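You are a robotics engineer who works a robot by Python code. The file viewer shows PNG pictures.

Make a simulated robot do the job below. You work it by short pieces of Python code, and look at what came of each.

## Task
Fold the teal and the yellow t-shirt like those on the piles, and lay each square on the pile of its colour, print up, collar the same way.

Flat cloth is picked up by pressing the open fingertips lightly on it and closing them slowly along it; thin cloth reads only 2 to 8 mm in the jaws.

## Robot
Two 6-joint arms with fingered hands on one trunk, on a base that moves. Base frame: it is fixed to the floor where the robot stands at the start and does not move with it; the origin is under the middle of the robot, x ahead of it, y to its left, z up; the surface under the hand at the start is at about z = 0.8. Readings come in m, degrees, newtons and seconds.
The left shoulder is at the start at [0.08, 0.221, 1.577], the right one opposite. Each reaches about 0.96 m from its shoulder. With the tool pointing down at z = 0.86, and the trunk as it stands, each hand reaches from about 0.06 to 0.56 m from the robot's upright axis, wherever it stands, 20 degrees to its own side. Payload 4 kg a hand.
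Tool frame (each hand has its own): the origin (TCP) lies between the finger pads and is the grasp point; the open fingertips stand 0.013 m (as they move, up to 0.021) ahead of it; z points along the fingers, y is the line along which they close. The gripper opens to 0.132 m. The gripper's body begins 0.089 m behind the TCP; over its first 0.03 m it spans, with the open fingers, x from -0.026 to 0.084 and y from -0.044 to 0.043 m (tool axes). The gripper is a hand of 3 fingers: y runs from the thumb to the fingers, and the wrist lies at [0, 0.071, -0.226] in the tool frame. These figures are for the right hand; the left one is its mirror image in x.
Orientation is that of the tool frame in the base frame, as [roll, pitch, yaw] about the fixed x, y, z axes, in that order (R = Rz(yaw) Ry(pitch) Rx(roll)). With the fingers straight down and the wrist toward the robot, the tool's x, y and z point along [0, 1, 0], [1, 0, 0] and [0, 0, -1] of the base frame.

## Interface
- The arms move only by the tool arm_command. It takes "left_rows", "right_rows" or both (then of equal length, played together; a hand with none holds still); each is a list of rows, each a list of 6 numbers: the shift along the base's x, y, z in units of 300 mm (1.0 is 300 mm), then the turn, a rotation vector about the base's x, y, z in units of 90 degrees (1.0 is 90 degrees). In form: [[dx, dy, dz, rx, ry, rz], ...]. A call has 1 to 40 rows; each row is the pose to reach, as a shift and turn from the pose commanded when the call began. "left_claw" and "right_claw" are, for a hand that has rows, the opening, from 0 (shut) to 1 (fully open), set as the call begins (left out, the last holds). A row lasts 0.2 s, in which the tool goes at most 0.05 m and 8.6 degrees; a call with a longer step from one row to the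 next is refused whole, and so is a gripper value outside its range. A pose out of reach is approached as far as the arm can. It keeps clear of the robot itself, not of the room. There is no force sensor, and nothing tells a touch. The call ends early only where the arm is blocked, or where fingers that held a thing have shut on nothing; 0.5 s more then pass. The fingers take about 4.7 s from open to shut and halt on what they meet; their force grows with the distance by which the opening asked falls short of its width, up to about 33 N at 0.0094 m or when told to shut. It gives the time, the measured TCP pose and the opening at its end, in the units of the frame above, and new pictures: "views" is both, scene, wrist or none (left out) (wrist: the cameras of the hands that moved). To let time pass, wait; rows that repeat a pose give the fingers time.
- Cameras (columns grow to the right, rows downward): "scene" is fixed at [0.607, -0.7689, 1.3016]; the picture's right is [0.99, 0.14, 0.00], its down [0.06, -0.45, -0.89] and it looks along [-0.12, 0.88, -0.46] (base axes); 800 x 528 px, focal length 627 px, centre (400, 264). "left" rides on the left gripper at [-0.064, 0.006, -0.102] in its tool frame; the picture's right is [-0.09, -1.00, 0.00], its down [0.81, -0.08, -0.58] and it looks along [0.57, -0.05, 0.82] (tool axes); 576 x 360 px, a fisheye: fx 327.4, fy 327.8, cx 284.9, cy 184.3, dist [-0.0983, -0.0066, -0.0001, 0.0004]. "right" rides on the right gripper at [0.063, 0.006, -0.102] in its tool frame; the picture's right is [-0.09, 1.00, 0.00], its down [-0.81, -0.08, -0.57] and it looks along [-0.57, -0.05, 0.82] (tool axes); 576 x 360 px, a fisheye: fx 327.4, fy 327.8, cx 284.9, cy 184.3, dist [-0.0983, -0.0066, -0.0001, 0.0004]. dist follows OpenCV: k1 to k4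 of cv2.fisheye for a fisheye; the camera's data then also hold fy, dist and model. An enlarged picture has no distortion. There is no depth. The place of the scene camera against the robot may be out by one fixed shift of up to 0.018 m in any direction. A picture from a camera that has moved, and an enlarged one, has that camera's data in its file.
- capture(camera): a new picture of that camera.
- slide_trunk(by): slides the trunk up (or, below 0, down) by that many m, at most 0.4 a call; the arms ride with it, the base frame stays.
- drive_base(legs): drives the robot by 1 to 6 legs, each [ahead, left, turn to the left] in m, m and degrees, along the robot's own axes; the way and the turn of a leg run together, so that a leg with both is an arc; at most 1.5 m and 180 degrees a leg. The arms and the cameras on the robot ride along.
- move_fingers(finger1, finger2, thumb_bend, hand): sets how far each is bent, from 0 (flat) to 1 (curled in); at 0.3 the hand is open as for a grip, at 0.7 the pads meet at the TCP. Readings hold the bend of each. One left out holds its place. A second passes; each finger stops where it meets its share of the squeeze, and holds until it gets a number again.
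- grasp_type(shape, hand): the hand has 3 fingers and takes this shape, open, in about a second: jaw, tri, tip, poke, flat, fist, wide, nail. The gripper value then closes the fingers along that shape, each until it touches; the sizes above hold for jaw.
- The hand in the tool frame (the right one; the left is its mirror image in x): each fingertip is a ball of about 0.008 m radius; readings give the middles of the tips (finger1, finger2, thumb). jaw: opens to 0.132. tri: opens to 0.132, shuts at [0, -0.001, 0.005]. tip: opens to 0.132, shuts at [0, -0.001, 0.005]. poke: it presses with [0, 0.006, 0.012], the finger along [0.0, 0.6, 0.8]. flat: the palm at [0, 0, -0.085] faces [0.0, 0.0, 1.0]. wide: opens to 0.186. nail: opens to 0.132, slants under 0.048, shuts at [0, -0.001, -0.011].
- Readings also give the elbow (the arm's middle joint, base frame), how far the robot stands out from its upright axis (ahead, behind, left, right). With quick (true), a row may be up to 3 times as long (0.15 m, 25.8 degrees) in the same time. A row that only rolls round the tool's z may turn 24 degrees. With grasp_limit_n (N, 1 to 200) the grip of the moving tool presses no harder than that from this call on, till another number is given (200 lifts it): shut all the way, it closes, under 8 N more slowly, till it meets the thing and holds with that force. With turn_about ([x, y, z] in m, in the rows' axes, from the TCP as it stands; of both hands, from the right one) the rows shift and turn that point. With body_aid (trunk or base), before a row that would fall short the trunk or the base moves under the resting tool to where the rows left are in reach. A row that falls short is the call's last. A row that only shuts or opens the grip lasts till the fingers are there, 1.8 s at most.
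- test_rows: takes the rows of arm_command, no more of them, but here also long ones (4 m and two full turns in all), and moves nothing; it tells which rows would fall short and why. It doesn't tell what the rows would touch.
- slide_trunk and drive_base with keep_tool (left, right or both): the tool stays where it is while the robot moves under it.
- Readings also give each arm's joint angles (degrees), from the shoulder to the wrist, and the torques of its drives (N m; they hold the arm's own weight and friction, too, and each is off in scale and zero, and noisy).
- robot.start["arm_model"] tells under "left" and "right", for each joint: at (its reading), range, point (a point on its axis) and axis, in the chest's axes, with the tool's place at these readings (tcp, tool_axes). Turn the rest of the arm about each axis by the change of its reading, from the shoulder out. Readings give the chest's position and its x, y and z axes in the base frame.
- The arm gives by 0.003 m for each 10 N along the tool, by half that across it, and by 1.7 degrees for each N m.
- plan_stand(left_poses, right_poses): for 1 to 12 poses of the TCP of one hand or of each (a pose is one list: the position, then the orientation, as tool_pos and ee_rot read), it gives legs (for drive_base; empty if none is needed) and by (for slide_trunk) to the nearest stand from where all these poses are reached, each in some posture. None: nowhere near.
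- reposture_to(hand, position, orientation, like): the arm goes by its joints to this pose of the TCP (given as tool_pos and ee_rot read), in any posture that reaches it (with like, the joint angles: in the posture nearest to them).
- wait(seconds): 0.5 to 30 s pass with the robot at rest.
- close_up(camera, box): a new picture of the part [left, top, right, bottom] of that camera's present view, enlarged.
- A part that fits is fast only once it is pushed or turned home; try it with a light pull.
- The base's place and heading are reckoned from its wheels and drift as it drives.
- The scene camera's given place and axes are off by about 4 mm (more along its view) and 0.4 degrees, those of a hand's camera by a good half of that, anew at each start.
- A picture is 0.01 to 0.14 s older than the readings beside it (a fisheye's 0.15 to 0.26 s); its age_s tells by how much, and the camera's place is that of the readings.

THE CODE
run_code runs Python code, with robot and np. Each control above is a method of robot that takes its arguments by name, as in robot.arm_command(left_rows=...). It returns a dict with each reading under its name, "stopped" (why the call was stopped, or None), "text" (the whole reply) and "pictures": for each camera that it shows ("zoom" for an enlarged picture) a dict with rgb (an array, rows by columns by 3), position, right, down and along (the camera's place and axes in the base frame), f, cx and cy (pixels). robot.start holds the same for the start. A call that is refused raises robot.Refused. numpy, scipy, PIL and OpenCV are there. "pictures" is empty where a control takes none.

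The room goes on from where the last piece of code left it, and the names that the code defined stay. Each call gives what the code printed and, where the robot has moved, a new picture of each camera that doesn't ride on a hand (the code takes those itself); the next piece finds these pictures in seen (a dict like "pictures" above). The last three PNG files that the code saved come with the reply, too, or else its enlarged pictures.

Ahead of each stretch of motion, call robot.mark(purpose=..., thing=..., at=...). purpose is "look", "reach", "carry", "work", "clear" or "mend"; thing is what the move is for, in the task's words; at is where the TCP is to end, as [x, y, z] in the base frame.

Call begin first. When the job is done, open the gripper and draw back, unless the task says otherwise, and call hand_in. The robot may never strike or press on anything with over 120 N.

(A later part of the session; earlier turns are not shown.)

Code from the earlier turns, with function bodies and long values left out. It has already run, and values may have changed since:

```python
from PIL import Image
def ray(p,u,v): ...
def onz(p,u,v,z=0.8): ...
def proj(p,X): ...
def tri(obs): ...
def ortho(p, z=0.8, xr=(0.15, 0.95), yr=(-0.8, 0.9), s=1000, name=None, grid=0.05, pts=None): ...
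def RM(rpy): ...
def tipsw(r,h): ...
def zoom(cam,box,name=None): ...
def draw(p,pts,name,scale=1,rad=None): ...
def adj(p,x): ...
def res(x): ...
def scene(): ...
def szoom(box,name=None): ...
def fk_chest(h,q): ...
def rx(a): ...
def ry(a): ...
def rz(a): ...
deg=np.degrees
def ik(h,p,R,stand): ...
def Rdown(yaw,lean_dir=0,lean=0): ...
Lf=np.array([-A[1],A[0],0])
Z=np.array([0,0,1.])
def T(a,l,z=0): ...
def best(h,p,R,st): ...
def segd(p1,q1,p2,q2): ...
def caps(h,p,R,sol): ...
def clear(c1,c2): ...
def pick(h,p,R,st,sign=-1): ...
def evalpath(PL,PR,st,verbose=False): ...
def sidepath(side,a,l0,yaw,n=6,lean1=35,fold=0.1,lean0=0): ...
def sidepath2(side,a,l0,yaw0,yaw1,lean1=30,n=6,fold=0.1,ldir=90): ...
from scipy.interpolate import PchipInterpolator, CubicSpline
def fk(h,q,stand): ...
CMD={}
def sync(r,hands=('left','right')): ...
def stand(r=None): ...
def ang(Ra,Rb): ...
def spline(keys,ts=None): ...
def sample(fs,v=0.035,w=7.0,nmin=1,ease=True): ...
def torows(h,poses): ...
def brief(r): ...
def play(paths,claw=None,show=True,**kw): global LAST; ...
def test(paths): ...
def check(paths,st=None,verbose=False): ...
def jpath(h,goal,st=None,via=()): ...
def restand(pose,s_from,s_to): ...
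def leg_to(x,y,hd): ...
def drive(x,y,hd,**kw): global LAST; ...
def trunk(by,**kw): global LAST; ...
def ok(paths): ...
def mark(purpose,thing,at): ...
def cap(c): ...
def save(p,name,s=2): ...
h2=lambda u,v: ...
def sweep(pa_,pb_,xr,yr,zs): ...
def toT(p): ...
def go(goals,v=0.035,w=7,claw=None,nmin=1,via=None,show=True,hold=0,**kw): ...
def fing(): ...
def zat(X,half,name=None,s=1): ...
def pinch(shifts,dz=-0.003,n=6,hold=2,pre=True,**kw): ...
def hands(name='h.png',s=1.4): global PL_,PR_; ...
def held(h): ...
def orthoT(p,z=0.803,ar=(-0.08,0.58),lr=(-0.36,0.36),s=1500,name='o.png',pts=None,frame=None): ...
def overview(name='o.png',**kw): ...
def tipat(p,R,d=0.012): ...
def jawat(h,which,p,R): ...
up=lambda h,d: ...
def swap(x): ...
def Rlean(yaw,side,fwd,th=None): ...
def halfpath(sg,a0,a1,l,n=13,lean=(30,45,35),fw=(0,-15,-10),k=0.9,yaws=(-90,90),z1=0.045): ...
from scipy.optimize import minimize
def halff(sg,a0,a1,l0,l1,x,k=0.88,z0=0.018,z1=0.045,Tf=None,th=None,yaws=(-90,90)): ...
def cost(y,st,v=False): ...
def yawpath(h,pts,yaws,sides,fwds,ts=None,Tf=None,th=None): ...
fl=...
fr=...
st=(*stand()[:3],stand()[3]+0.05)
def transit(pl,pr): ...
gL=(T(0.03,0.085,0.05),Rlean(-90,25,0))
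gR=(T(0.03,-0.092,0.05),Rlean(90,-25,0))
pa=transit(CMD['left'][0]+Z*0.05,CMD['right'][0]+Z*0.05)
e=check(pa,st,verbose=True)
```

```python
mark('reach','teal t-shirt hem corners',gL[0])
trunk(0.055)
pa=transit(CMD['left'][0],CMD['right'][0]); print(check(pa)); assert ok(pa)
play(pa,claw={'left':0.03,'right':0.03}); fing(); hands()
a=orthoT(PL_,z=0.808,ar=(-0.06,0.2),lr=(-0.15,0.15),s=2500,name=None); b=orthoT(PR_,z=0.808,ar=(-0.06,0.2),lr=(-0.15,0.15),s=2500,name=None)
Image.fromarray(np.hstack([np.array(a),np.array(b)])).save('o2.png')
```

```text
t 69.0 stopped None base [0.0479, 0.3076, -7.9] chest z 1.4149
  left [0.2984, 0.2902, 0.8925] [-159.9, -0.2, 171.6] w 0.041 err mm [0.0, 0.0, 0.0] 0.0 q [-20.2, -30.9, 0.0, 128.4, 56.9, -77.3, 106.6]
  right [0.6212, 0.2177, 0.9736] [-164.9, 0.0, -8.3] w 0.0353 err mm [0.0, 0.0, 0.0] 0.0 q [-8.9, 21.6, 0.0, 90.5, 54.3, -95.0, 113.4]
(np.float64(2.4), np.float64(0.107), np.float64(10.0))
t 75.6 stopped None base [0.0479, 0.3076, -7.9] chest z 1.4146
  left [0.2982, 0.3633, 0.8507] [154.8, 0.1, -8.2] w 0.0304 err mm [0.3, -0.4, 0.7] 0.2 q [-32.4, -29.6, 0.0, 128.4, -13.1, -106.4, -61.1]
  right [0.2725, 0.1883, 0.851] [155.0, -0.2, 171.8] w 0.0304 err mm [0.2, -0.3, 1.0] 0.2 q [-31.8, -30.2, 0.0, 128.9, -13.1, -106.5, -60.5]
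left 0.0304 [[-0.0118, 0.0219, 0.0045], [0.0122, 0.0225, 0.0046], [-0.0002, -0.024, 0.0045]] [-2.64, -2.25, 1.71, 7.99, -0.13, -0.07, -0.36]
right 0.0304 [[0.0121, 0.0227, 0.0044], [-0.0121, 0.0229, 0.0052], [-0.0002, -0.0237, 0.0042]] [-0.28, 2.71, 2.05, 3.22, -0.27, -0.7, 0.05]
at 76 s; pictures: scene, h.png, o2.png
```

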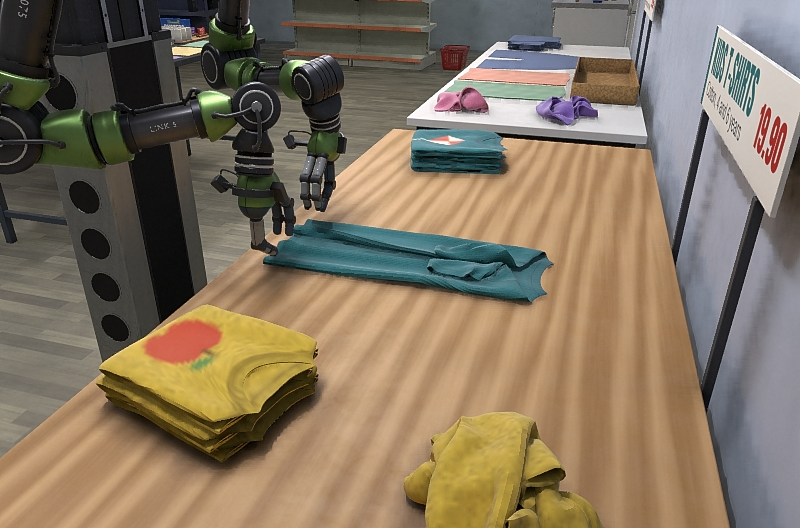

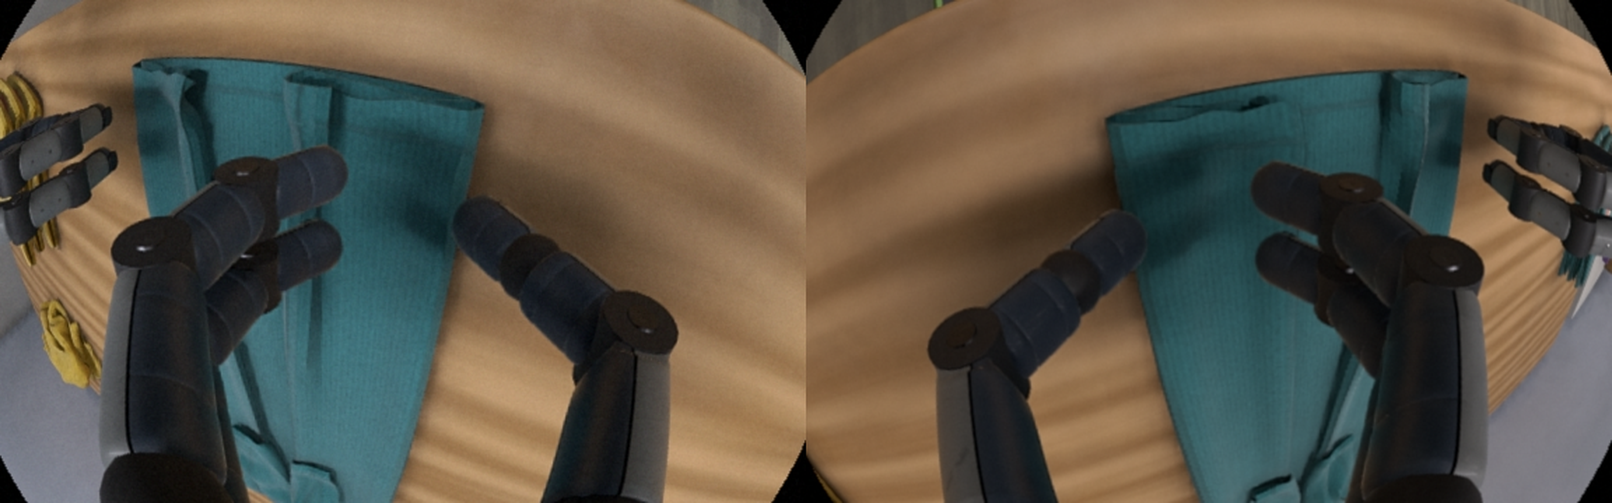

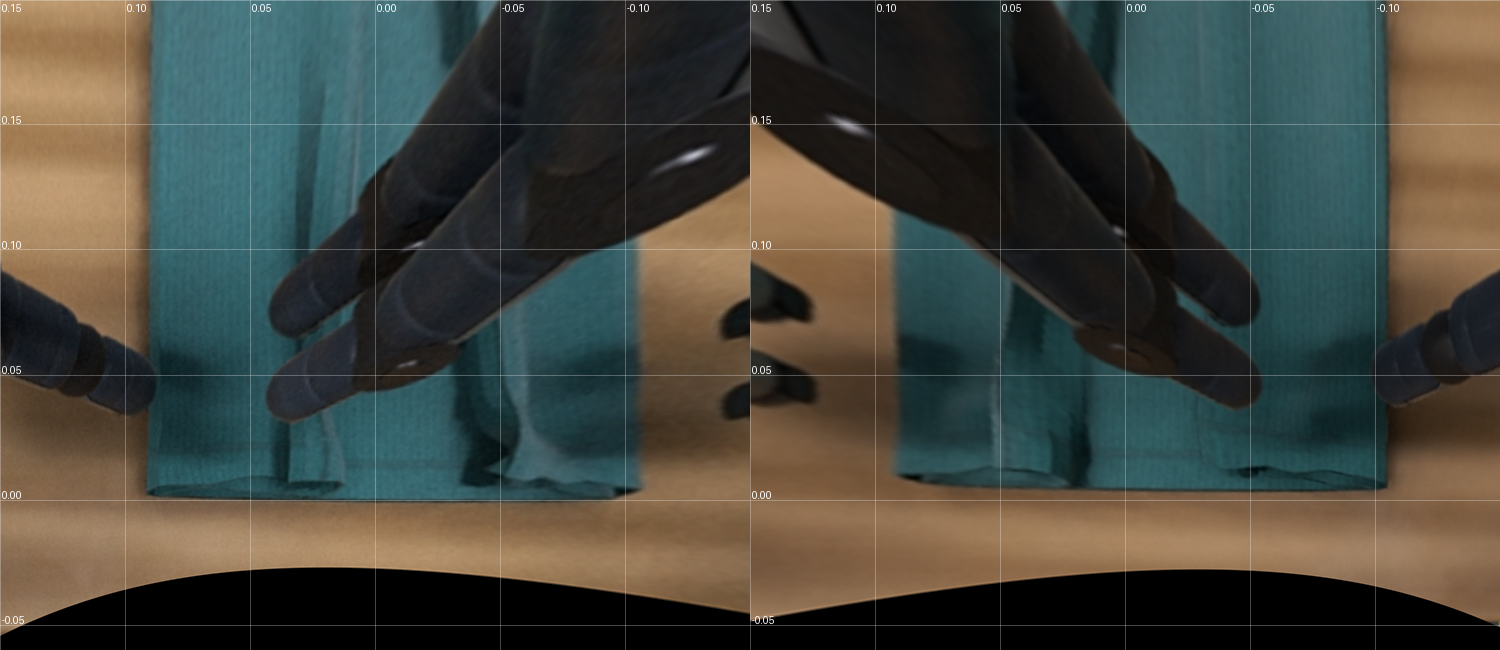

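```python
gL=jawat('left','thumb',T(0.028,0.101,0.0092),Rlean(-90,19,0)); gR=jawat('right','thumb',T(0.028,-0.115,0.0092),Rlean(90,-19,0))
mark('reach','teal t-shirt hem corners',gL[0])
go({'left':gL,'right':gR},v=0.014)
mark('work','pinch the teal t-shirt hem corners',gL[0])
pa={}
for h,sg in (('left',1),('right',-1)):
    p,R=CMD[h]; pa[h]=[(p+(-Z*0.0062-Lf*sg*0.004)*min((i+1)/5,1),Rlean(-90*sg,sg*(19+3*min((i+1)/5,1)),0)) for i in range(8)]
assert ok(pa); play(pa,claw={'left':0,'right':0}); print(held('left'),held('right')); fing(); hands()
zat(T(0.04,-0.03,0.02),70,'za.png',1.5);
```

```text
t 76.9 stopped None base [0.0479, 0.3076, -7.9] chest z 1.4147
  left [0.2963, 0.3583, 0.8221] [161.1, 0.1, -8.2] w 0.0304 err mm [0.9, -0.5, 0.8] 0.2 q [-39.7, -26.8, 0.0, 122.4, -17.0, -108.6, -54.5]
  right [0.2702, 0.1866, 0.8221] [160.6, -0.1, 171.7] w 0.0304 err mm [0.3, -0.4, 1.2] 0.4 q [-37.3, -28.6, 0.0, 123.4, -16.9, -107.3, -55.4]
t 79.1 stopped None base [0.0479, 0.3076, -7.9] chest z 1.4146
  left [0.2959, 0.3543, 0.817] [157.9, 0.3, -8.1] w 0.0 err mm [1.1, -0.6, 1.9] 0.4 q [-37.5, -27.5, 0.0, 121.9, -14.5, -105.1, -55.5]
  right [0.2698, 0.1901, 0.8166] [157.7, -0.1, 171.8] w 0.0 err mm [-0.7, -0.8, 1.9] 0.3 q [-35.5, -29.4, 0.0, 122.9, -14.6, -103.7, -56.2]
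0.0075 0.0036
left 0.0 [[-0.0118, 0.0053, 0.0056], [0.0119, 0.0039, 0.006], [-0.0002, -0.0029, 0.0034]] [-1.13, -3.5, 1.86, 5.98, -0.33, -0.18, -0.31]
right 0.0 [[0.0124, -0.0019, 0.0048], [-0.0125, 0.004, 0.006], [-0.0007, -0.0025, 0.0019]] [-0.64, 2.49, 1.8, 2.93, -0.2, -0.76, -0.03]
at 80 s; pictures: scene, h.png, za.png
```

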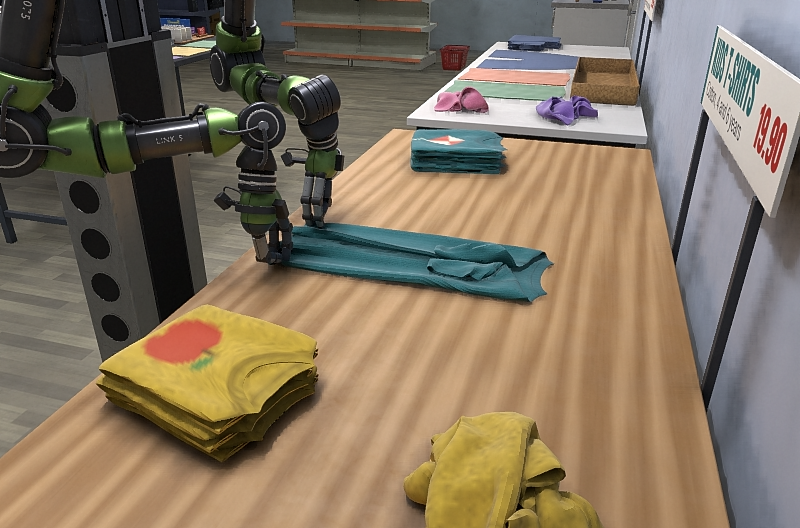

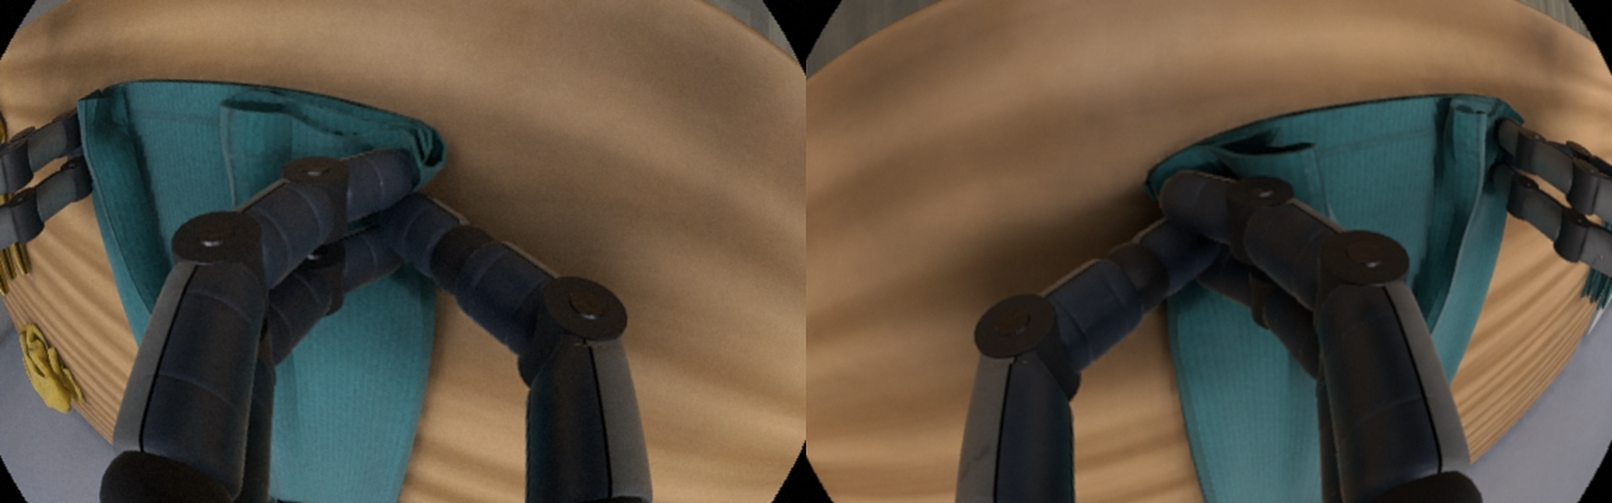

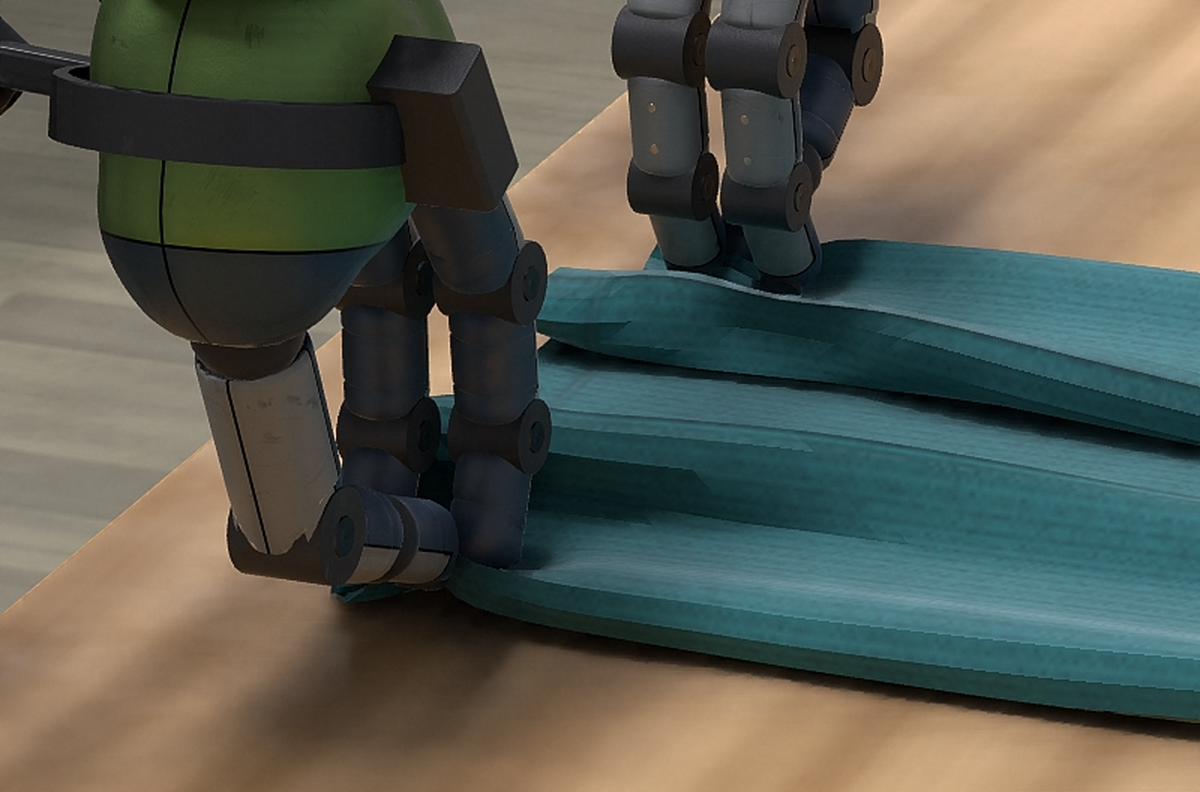

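```python
print(toT(CMD['left'][0]),toT(CMD['right'][0]))
XH=np.r_[22,58,69,62,38,0,-28,-54,-40,-8]
def HF(h):
    p=toT(CMD[h][0]); sg=1 if h=='left' else -1
    return halff(sg,0.028,0.455,abs(p[1]),{'left':0.074,'right':0.092}[h],XH,z0=p[2],z1=0.05)
FH={h:HF(h) for h in ('left','right')}
def seg(F,t0,t1,**kw): return sample({h:(lambda s,f=f:f(t0+(t1-t0)*s)) for h,f in F.items()},**kw)
print(check(seg(FH,0,1)))
mark('work','fold the teal t-shirt in half',T(0.455,0.074,0.05))
pa=seg(FH,0,0.07,v=0.015); assert ok(pa); play(pa); print(held('left'),held('right')); fing(); hands()
zat(T(0.06,-0.03,0.04),90,'za.png',1.5);
```

```text
[0.0282 0.0758 0.0151] [ 0.0278 -0.09    0.0147]
(np.float64(6.8), np.float64(0.096), np.float64(7.0))
t 81.6 stopped None base [0.0479, 0.3076, -7.9] chest z 1.4146
  left [0.3009, 0.3532, 0.86] [144.2, -0.1, 4.2] w 0.0 err mm [1.2, -0.9, 1.5] 0.2 q [-25.4, -34.0, 0.0, 130.6, -3.4, -99.1, -53.2]
  right [0.2757, 0.1896, 0.8597] [143.9, 0.0, 159.1] w 0.0 err mm [-0.0, -0.4, 1.5] 0.3 q [-21.8, -35.6, 0.0, 131.3, -3.2, -97.9, -55.4]
0.0057 -0.0008
left 0.0 [[-0.0122, 0.0038, 0.0056], [0.0115, 0.0037, 0.0051], [0.0002, -0.002, 0.0034]] [-1.94, -3.45, 2.15, 7.87, 0.14, 0.0, -0.14]
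right 0.0 [[0.0118, -0.0053, 0.0022], [-0.0116, 0.0037, 0.0068], [0.0005, 0.0, -0.0005]] [-0.45, 0.27, 1.47, 3.63, -0.14, -0.38, 0.11]
at 82 s; pictures: scene, h.png, za.png
```

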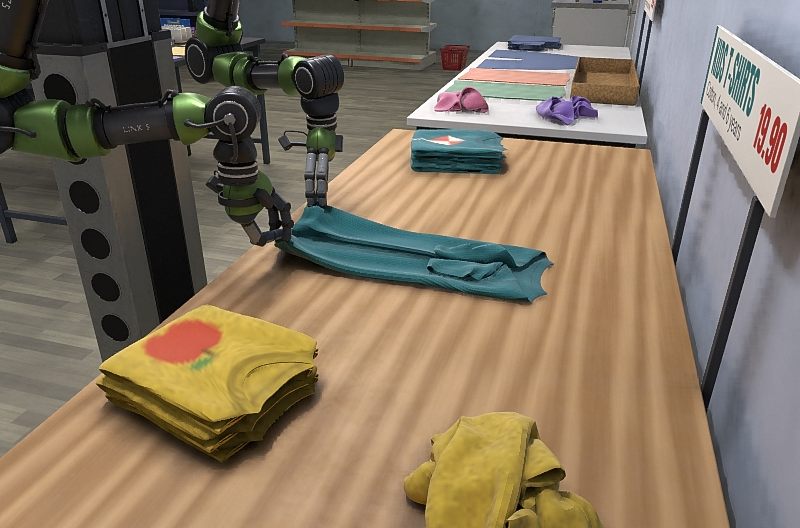

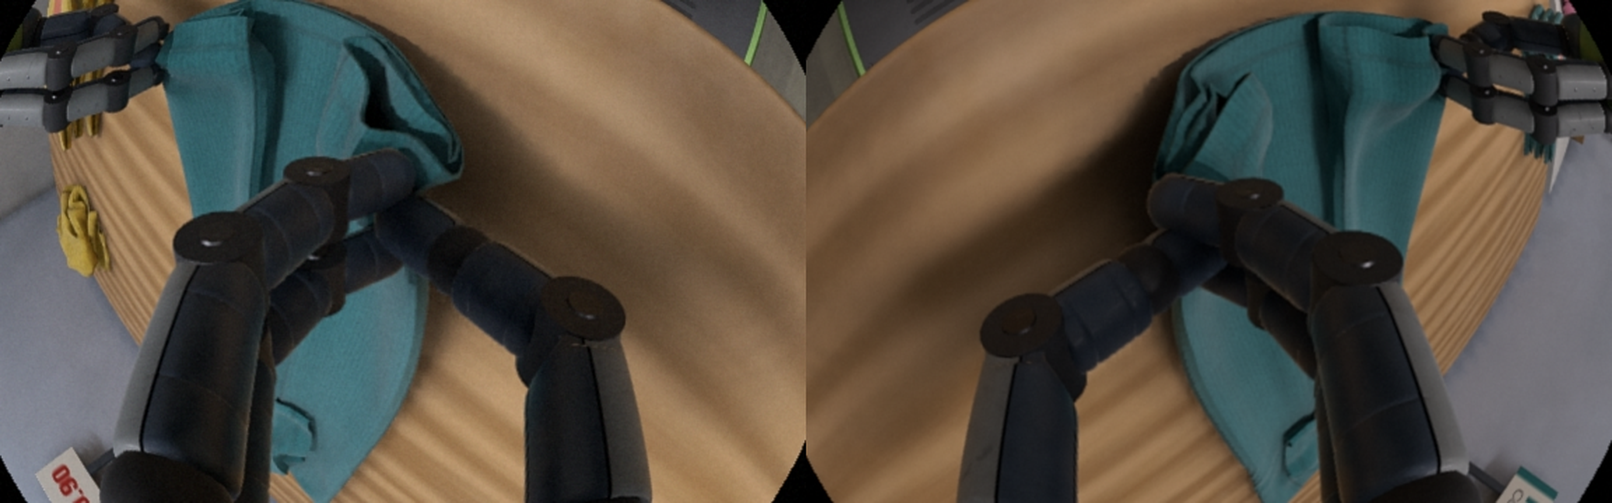

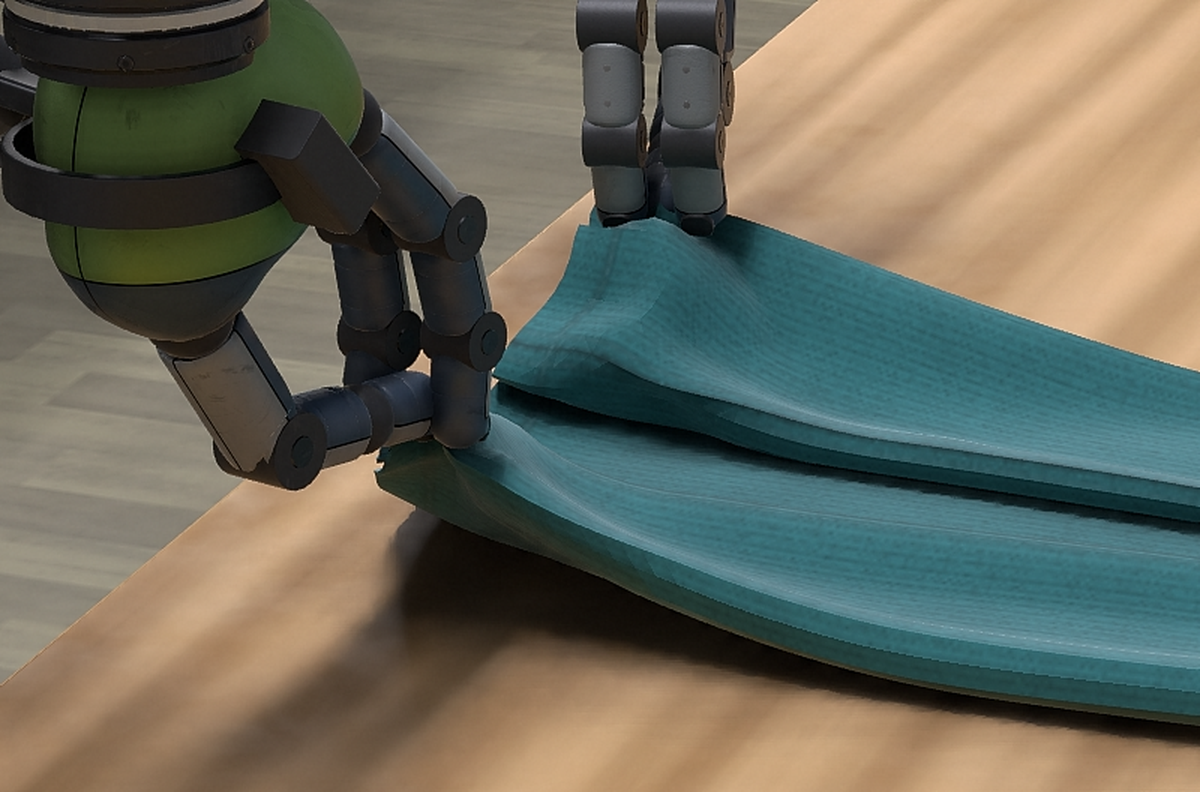

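```python
u,v=proj(PL_,CMD['right'][0]); print(u,v)
save(zoom('left',[max(u-60,0),max(v-50,0),max(u-60,0)+130,max(v-50,0)+110]),'z1.png',1.5)
u,v=proj(PR_,CMD['left'][0]); print(u,v)
save(zoom('right',[min(u-70,446),max(v-50,0),min(u-70,446)+130,max(v-50,0)+110]),'z2.png',1.5)
zat(CMD['right'][0],35,'z3.png',1.2);
```

```text
103.57594308722102 36.604213416682455
467.03936529899033 38.49822385649858
at 82 s; pictures: z1.png, z2.png, z3.png
```

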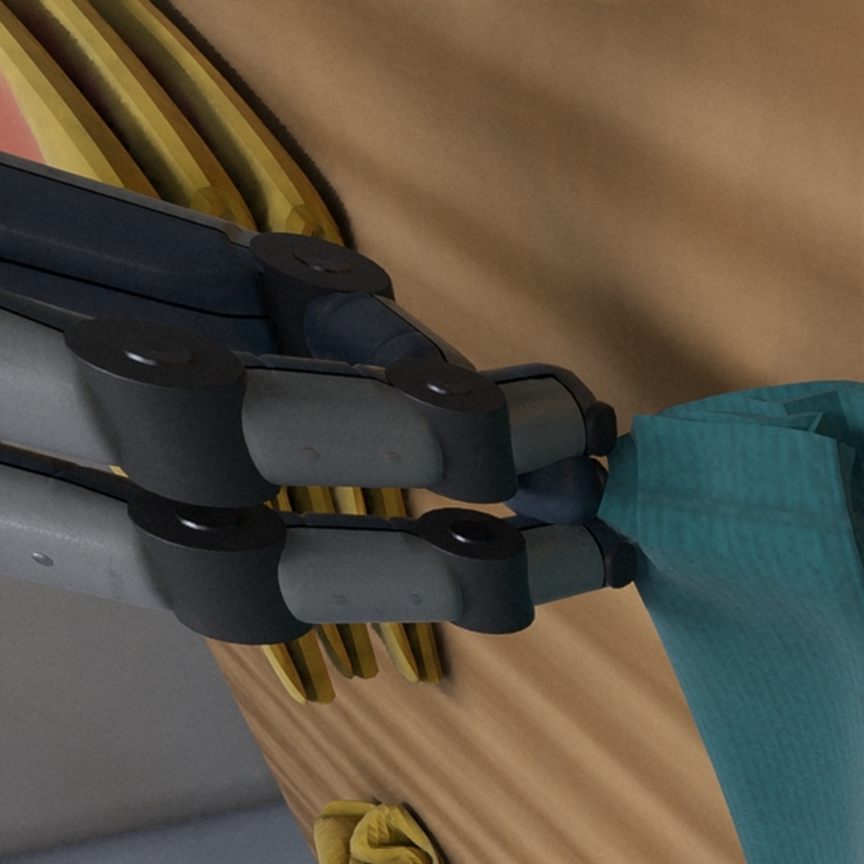

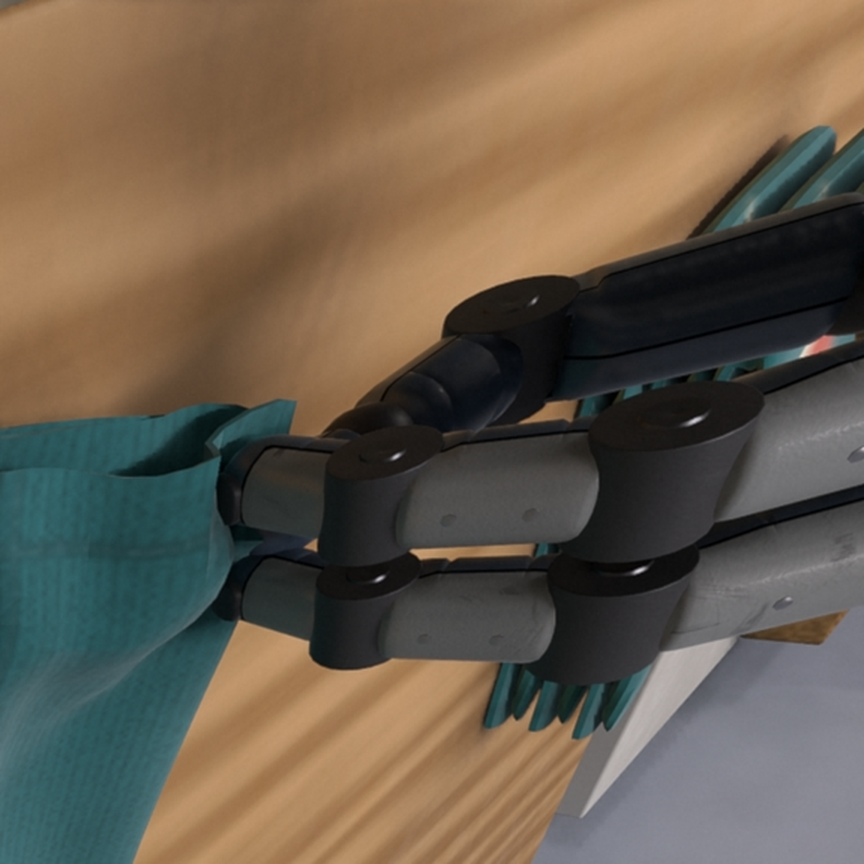

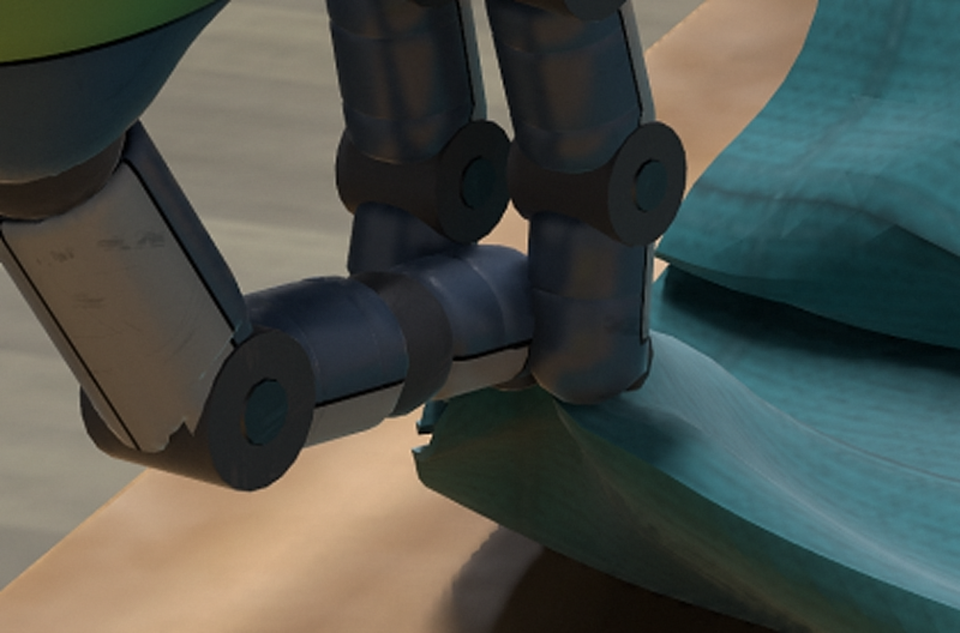

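```python
pa=seg(FH,0.07,0.25,v=0.025,w=7); assert ok(pa); play(pa); print(held('left'),held('right')); fing(); hands()
zat(T(0.15,-0.03,0.1),170,'za.png',1.5);
```

```text
right hand would fall short: row 7 (row 7: the arm would meet the robot's body; short by 0.006 m and 2.0 degrees; the last pose is in reach with the trunk moved by -0.05 m; with body_aid the robot looks for a place from which the rows are in reach)
left fingertips at the last pose, as now bent (base frame): [[0.35, 0.334, 0.962], [0.37, 0.345, 0.955], [0.357, 0.343, 0.955]]
right fingertips at the last pose, as now bent (base frame): [[0.322, 0.189, 0.956], [0.345, 0.178, 0.954], [0.333, 0.181, 0.958]]
Traceback (most recent call last):
  File "code46", line 2, in <module>
    pa=seg(FH,0.07,0.25,v=0.025,w=7); assert ok(pa); play(pa); print(held('left'),held('right')); fing(); hands()
                                             ~~^^^^
AssertionError
at 82 s; pictures: scene
```

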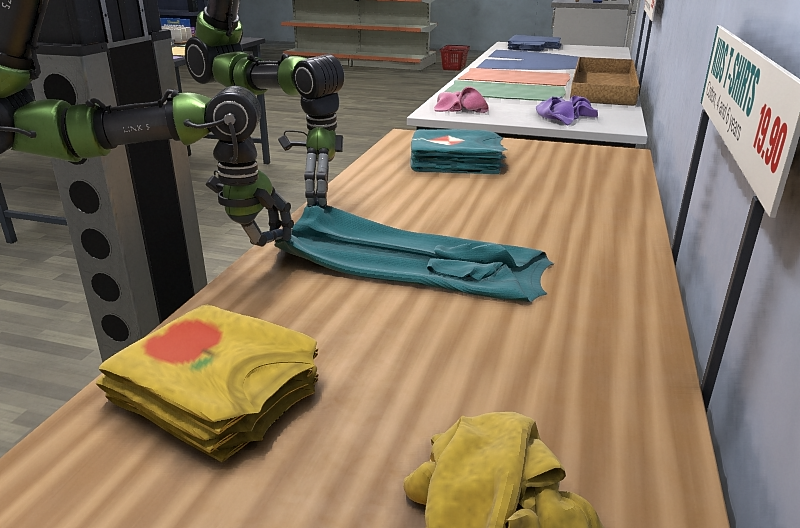

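```python
def halff2(sg,a0,a1,l0,l1,ts,sides,fwds,k=0.88,z0=0.015,z1=0.05,Tf=None,th=None,yaws=(-90,90)):
    Tf=Tf or T; c=(a0+a1)/2; r=(a1-a0)/2
    fs=PchipInterpolator(ts,sides); ff=PchipInterpolator(ts,fwds)
    return lambda t:(Tf(c-r*np.cos(np.pi*t),sg*(l0+(l1-l0)*t),z0+(z1-z0)*t+k*r*np.sin(np.pi*t)),Rlean(sg*(yaws[0]+(yaws[1]-yaws[0])*t),sg*float(fs(t)),float(ff(t)),th))
s07=float(PchipInterpolator(np.linspace(0,1,5),XH[:5])(0.07)); f07=float(PchipInterpolator(np.linspace(0,1,5),XH[5:])(0.07))
HT=[0,0.07,0.25,0.5,0.75,1]; HS=[22,s07,46,62,60,38]; HFW=[0,f07,-35,-57,-42,-8]
FH={'left':halff2(1,0.028,0.455,0.0758,0.074,HT,HS,HFW),'right':halff2(-1,0.028,0.455,0.09,0.092,HT,HS,HFW)}
pa=seg(FH,0.07,1,v=0.03,w=7.5); print(len(pa['left']),check(pa,verbose=True),ok(pa))
```

```text
0 {'left': [-23, -36, 133, -2, -98, -52], 'right': [-22, -37, 133, -2, -97, -52]} 0.096
1 {'left': [-19, -38, 136, 2, -97, -49], 'right': [-18, -39, 136, 2, -96, -49]} 0.096
2 {'left': [-16, -39, 138, 5, -95, -46], 'right': [-15, -40, 139, 5, -95, -46]} 0.096
3 {'left': [-13, -40, 140, 9, -94, -43], 'right': [-11, -41, 140, 9, -93, -44]} 0.096
4 {'left': [-8, -40, 141, 13, -93, -41], 'right': [-6, -41, 142, 14, -93, -42]} 0.096
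5 {'left': [-3, -38, 141, 19, -94, -40], 'right': [-1, -39, 142, 20, -94, -41]} 0.096
6 {'left': [2, -36, 140, 26, -96, -39], 'right': [4, -37, 141, 26, -96, -40]} 0.096
7 {'left': [6, -34, 138, 33, -96, -38], 'right': [8, -35, 139, 33, -97, -39]} 0.096
8 {'left': [9, -31, 136, 40, -97, -36], 'right': [11, -32, 136, 40, -98, -37]} 0.096
9 {'left': [11, -28, 132, 47, -98, -33], 'right': [13, -28, 132, 47, -99, -34]} 0.096
10 {'left': [12, -24, 128, 53, -98, -29], 'right': [14, -24, 128, 53, -99, -30]} 0.096
11 {'left': [12, -19, 123, 59, -99, -23], 'right': [14, -19, 123, 59, -100, -24]} 0.096
12 {'left': [12, -14, 118, 63, -101, -17], 'right': [13, -14, 118, 64, -102, -17]} 0.096
13 {'left': [11, -9, 113, 67, -102, -10], 'right': [13, -10, 113, 68, -103, -11]} 0.096
14 {'left': [11, -5, 107, 71, -103, -4], 'right': [12, -5, 107, 71, -104, -4]} 0.096
15 {'left': [10, -1, 101, 74, -104, 1], 'right': [12, -1, 102, 74, -105, 1]} 0.096
16 {'left': [10, 3, 95, 77, -105, 7], 'right': [12, 3, 96, 77, -106, 7]} 0.096
17 {'left': [10, 7, 89, 80, -105, 12], 'right': [11, 7, 89, 80, -106, 12]} 0.096
18 {'left': [10, 11, 82, 83, -105, 16], 'right': [11, 10, 83, 83, -106, 16]} 0.096
19 {'left': [9, 14, 75, 85, -104, 20], 'right': [11, 14, 76, 85, -105, 20]} 0.096
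20 {'left': [9, 17, 69, 86, -104, 25], 'right': [11, 17, 70, 86, -104, 25]} 0.096
21 {'left': [9, 20, 64, 87, -103, 30], 'right': [10, 20, 64, 87, -103, 30]} 0.096
22 {'left': [8, 23, 58, 87, -101, 35], 'right': [10, 22, 59, 86, -102, 35]} 0.096
23 {'left': [8, 25, 54, 86, -99, 40], 'right': [9, 25, 55, 86, -100, 40]} 0.096
24 {'left': [7, 28, 49, 85, -97, 45], 'right': [9, 27, 50, 85, -98, 45]} 0.096
25 {'left': [7, 30, 45, 84, -94, 50], 'right': [8, 29, 46, 83, -95, 51]} 0.096
26 {'left': [6, 32, 41, 82, -92, 55], 'right': [8, 32, 42, 82, -92, 56]} 0.096
27 {'left': [5, 35, 36, 80, -89, 60], 'right': [7, 34, 38, 80, -90, 61]} 0.096
28 {'left': [5, 36, 34, 79, -87, 62], 'right': [6, 35, 35, 79, -88, 63]} 0.096
29 (np.float64(5.3), np.float64(0.096), np.float64(7.0)) True
at 82 s; pictures: scene
```

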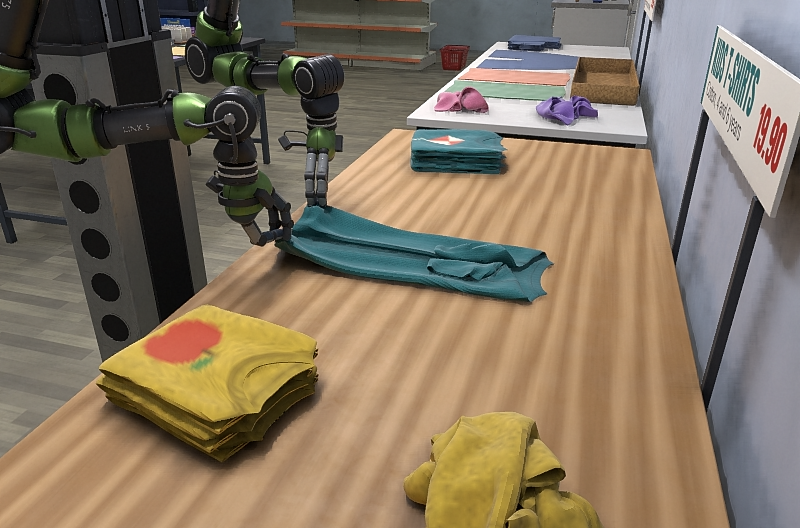

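```python
pa=seg(FH,0.07,0.36,v=0.028,w=7); assert ok(pa); play(pa); print(held('left'),held('right')); fing(); hands()
zat(T(0.2,-0.03,0.1),200,'za.png',1.5);
```

```text
t 84.1 stopped None base [0.0479, 0.3076, -7.9] chest z 1.4146
  left [0.4168, 0.3363, 0.9988] [108.5, 22.6, 39.9] w 0.0 err mm [1.0, -0.3, 1.2] 0.4 q [7.3, -31.1, 0.0, 136.3, 37.9, -97.0, -35.7]
  right [0.392, 0.1725, 0.9991] [108.4, -22.7, 123.4] w 0.0 err mm [0.1, 0.0, 1.5] 0.4 q [11.8, -32.0, 0.0, 136.7, 38.5, -98.5, -38.3]
0.0052 -0.0118
left 0.0 [[-0.0122, 0.0038, 0.0056], [0.0125, 0.0034, 0.0054], [-0.0001, -0.0016, 0.0019]] [-1.08, -3.08, 1.55, 8.13, 0.92, 0.44, -0.38]
right 0.0 [[0.0123, -0.0073, -0.0008], [-0.0118, -0.0062, 0.0011], [-0.0002, 0.0051, -0.0021]] [-0.21, 2.11, 1.46, 3.66, 0.71, -0.36, -0.01]
at 85 s; pictures: scene, h.png, za.png
```

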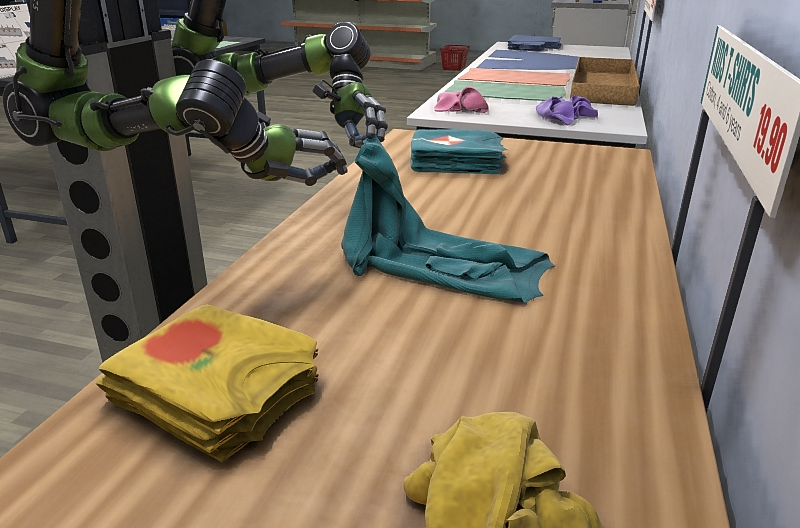

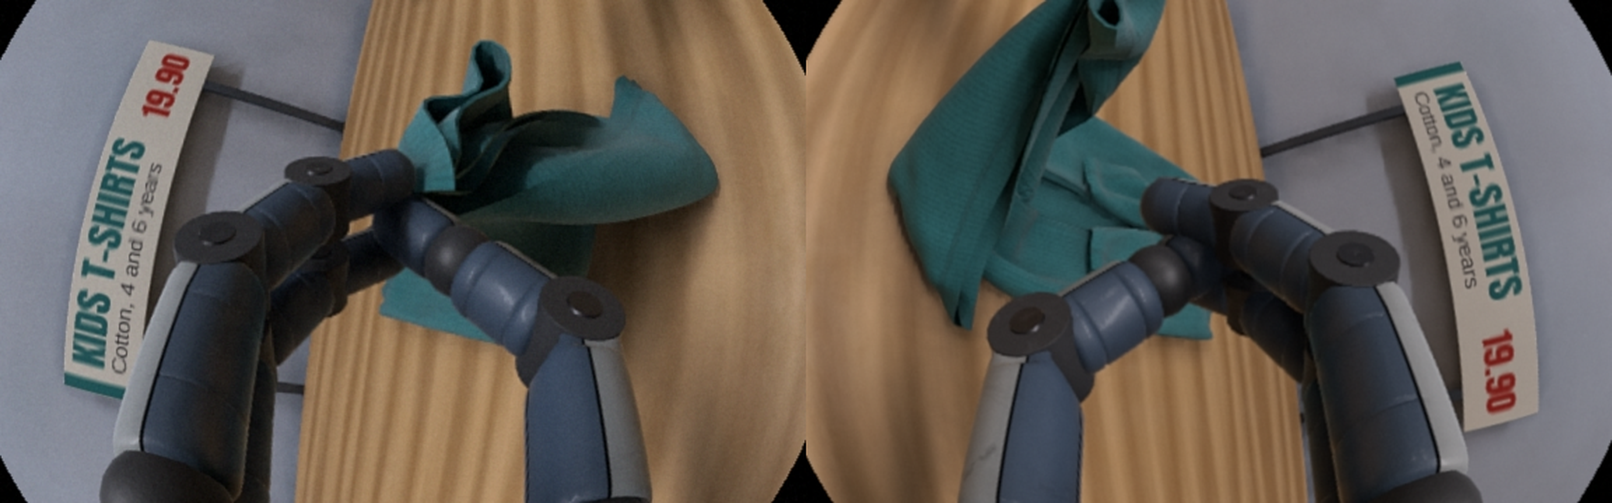

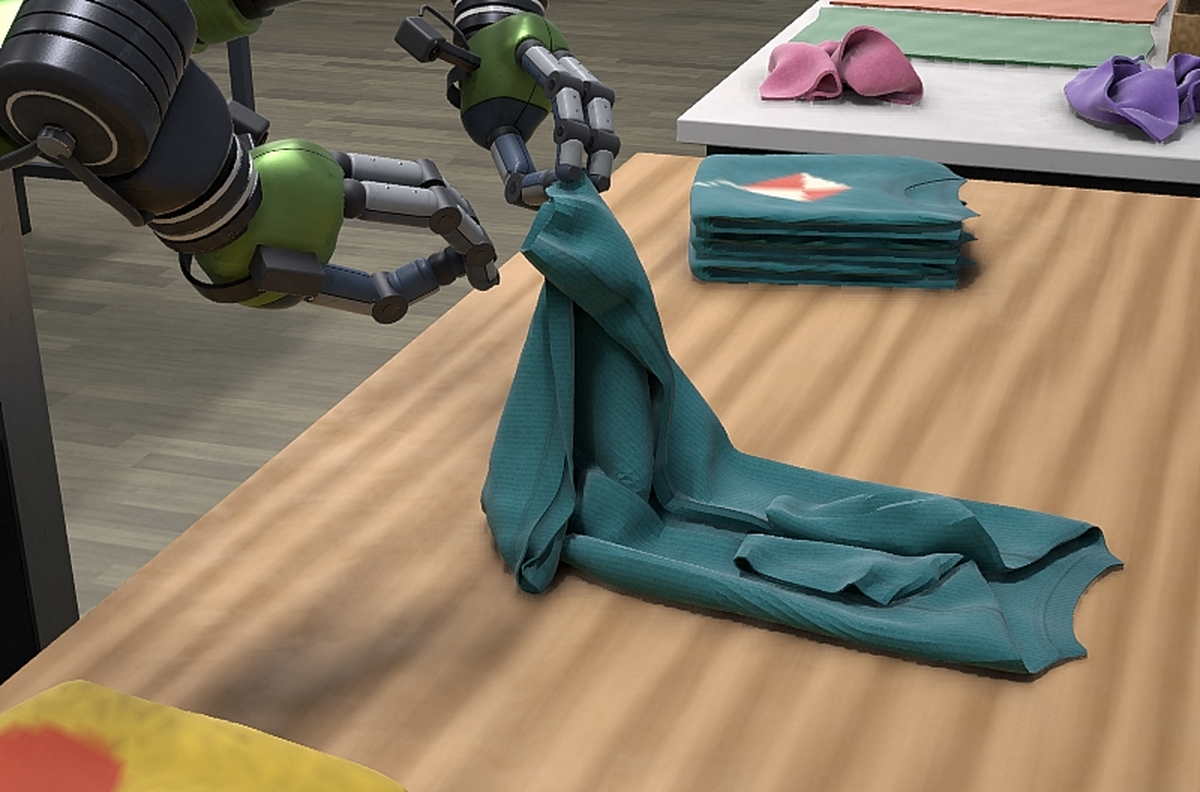

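```python
z1=zat(T(0.16,-0.08,0.05),60,'z1.png',1.6)
z2=zoom('right',[30,60,220,260]); save(z2,'z2.png',1.6)
z3=zoom('left',[400,20,560,180]); save(z3,'z3.png',1.4)
```

```text
at 86 s; pictures: z1.png, z2.png, z3.png
```

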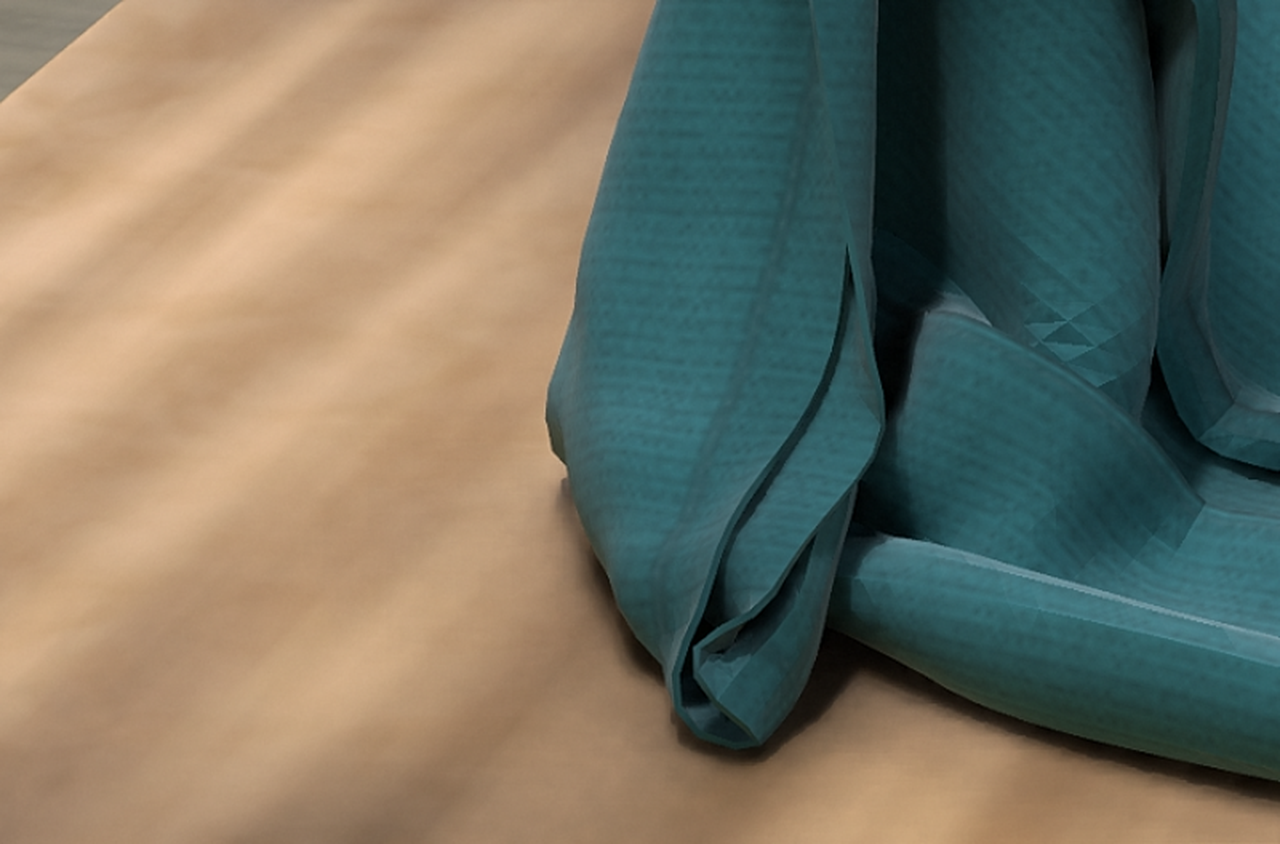

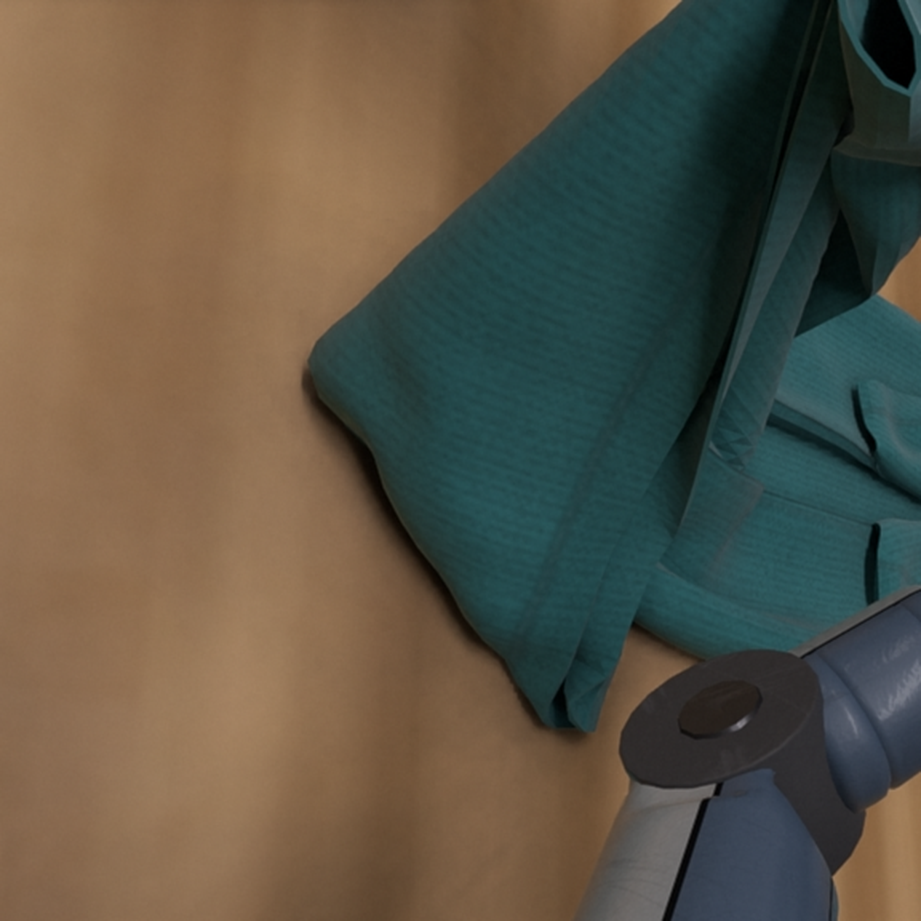

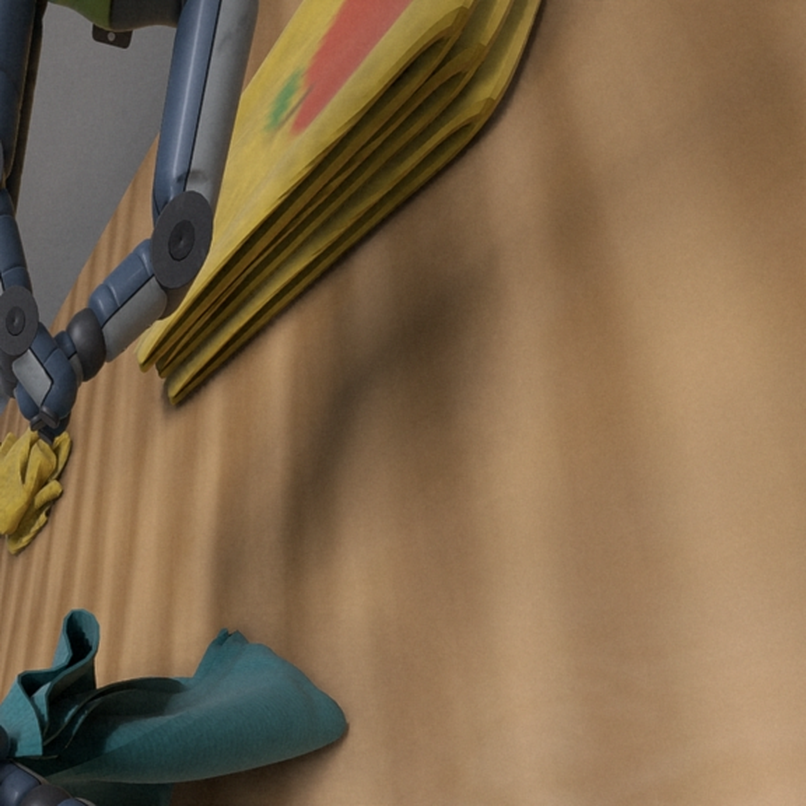

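```python
def t2(p1,a,s1,p2,b,s2,nm=''):
    X,e=tri([(p1,a[0]/s1,a[1]/s1),(p2,b[0]/s2,b[1]/s2)]); print(nm,toT(X),e); return X
t2(z1,(757,743),1.6,z2,(590,730),1.6,'corner')
t2(z1,(680,705),1.6,z2,(545,722),1.6,'corner outer')
t2(z1,(550,410),1.6,z2,(312,360),1.6,'kink')
t2(z1,(882,425),1.6,z2,(680,525),1.6,'flap corner')
t2(z1,(848,245),1.6,z2,(715,385),1.6,'hem cross')
t2(z1,(725,545),1.6,z2,(598,605),1.6,'hem low')
t2(z1,(620,608),1.6,z2,(455,605),1.6,'side')
t2(z2,(590,730),1.6,z3,(226,630),1.4,'corner b')
print(toT(onz(z1,832/1.6,625/1.6,0.805)),toT(onz(z1,1100/1.6,745/1.6,0.803)))
overview();
```

```text
corner [ 0.1835 -0.0961  0.004 ] [0. 0.]
corner outer [ 0.1697 -0.0938  0.0077] [0. 0.]
kink [ 0.1152 -0.0088  0.0145] [0.0004 0.0004]
flap corner [ 0.1891 -0.0439  0.0387] [0.0017 0.0017]
hem cross [ 0.1785 -0.0166  0.0634] [0.0078 0.0078]
hem low [ 0.1711 -0.0669  0.026 ] [0.0034 0.0034]
side [ 0.1481 -0.0631  0.0072] [0.0002 0.0002]
corner b [ 0.1794 -0.0966  0.0084] [0.0016 0.0016]
[ 0.1822 -0.0551  0.005 ] [ 0.2359 -0.0791  0.003 ]
at 86 s; pictures: o.png
```

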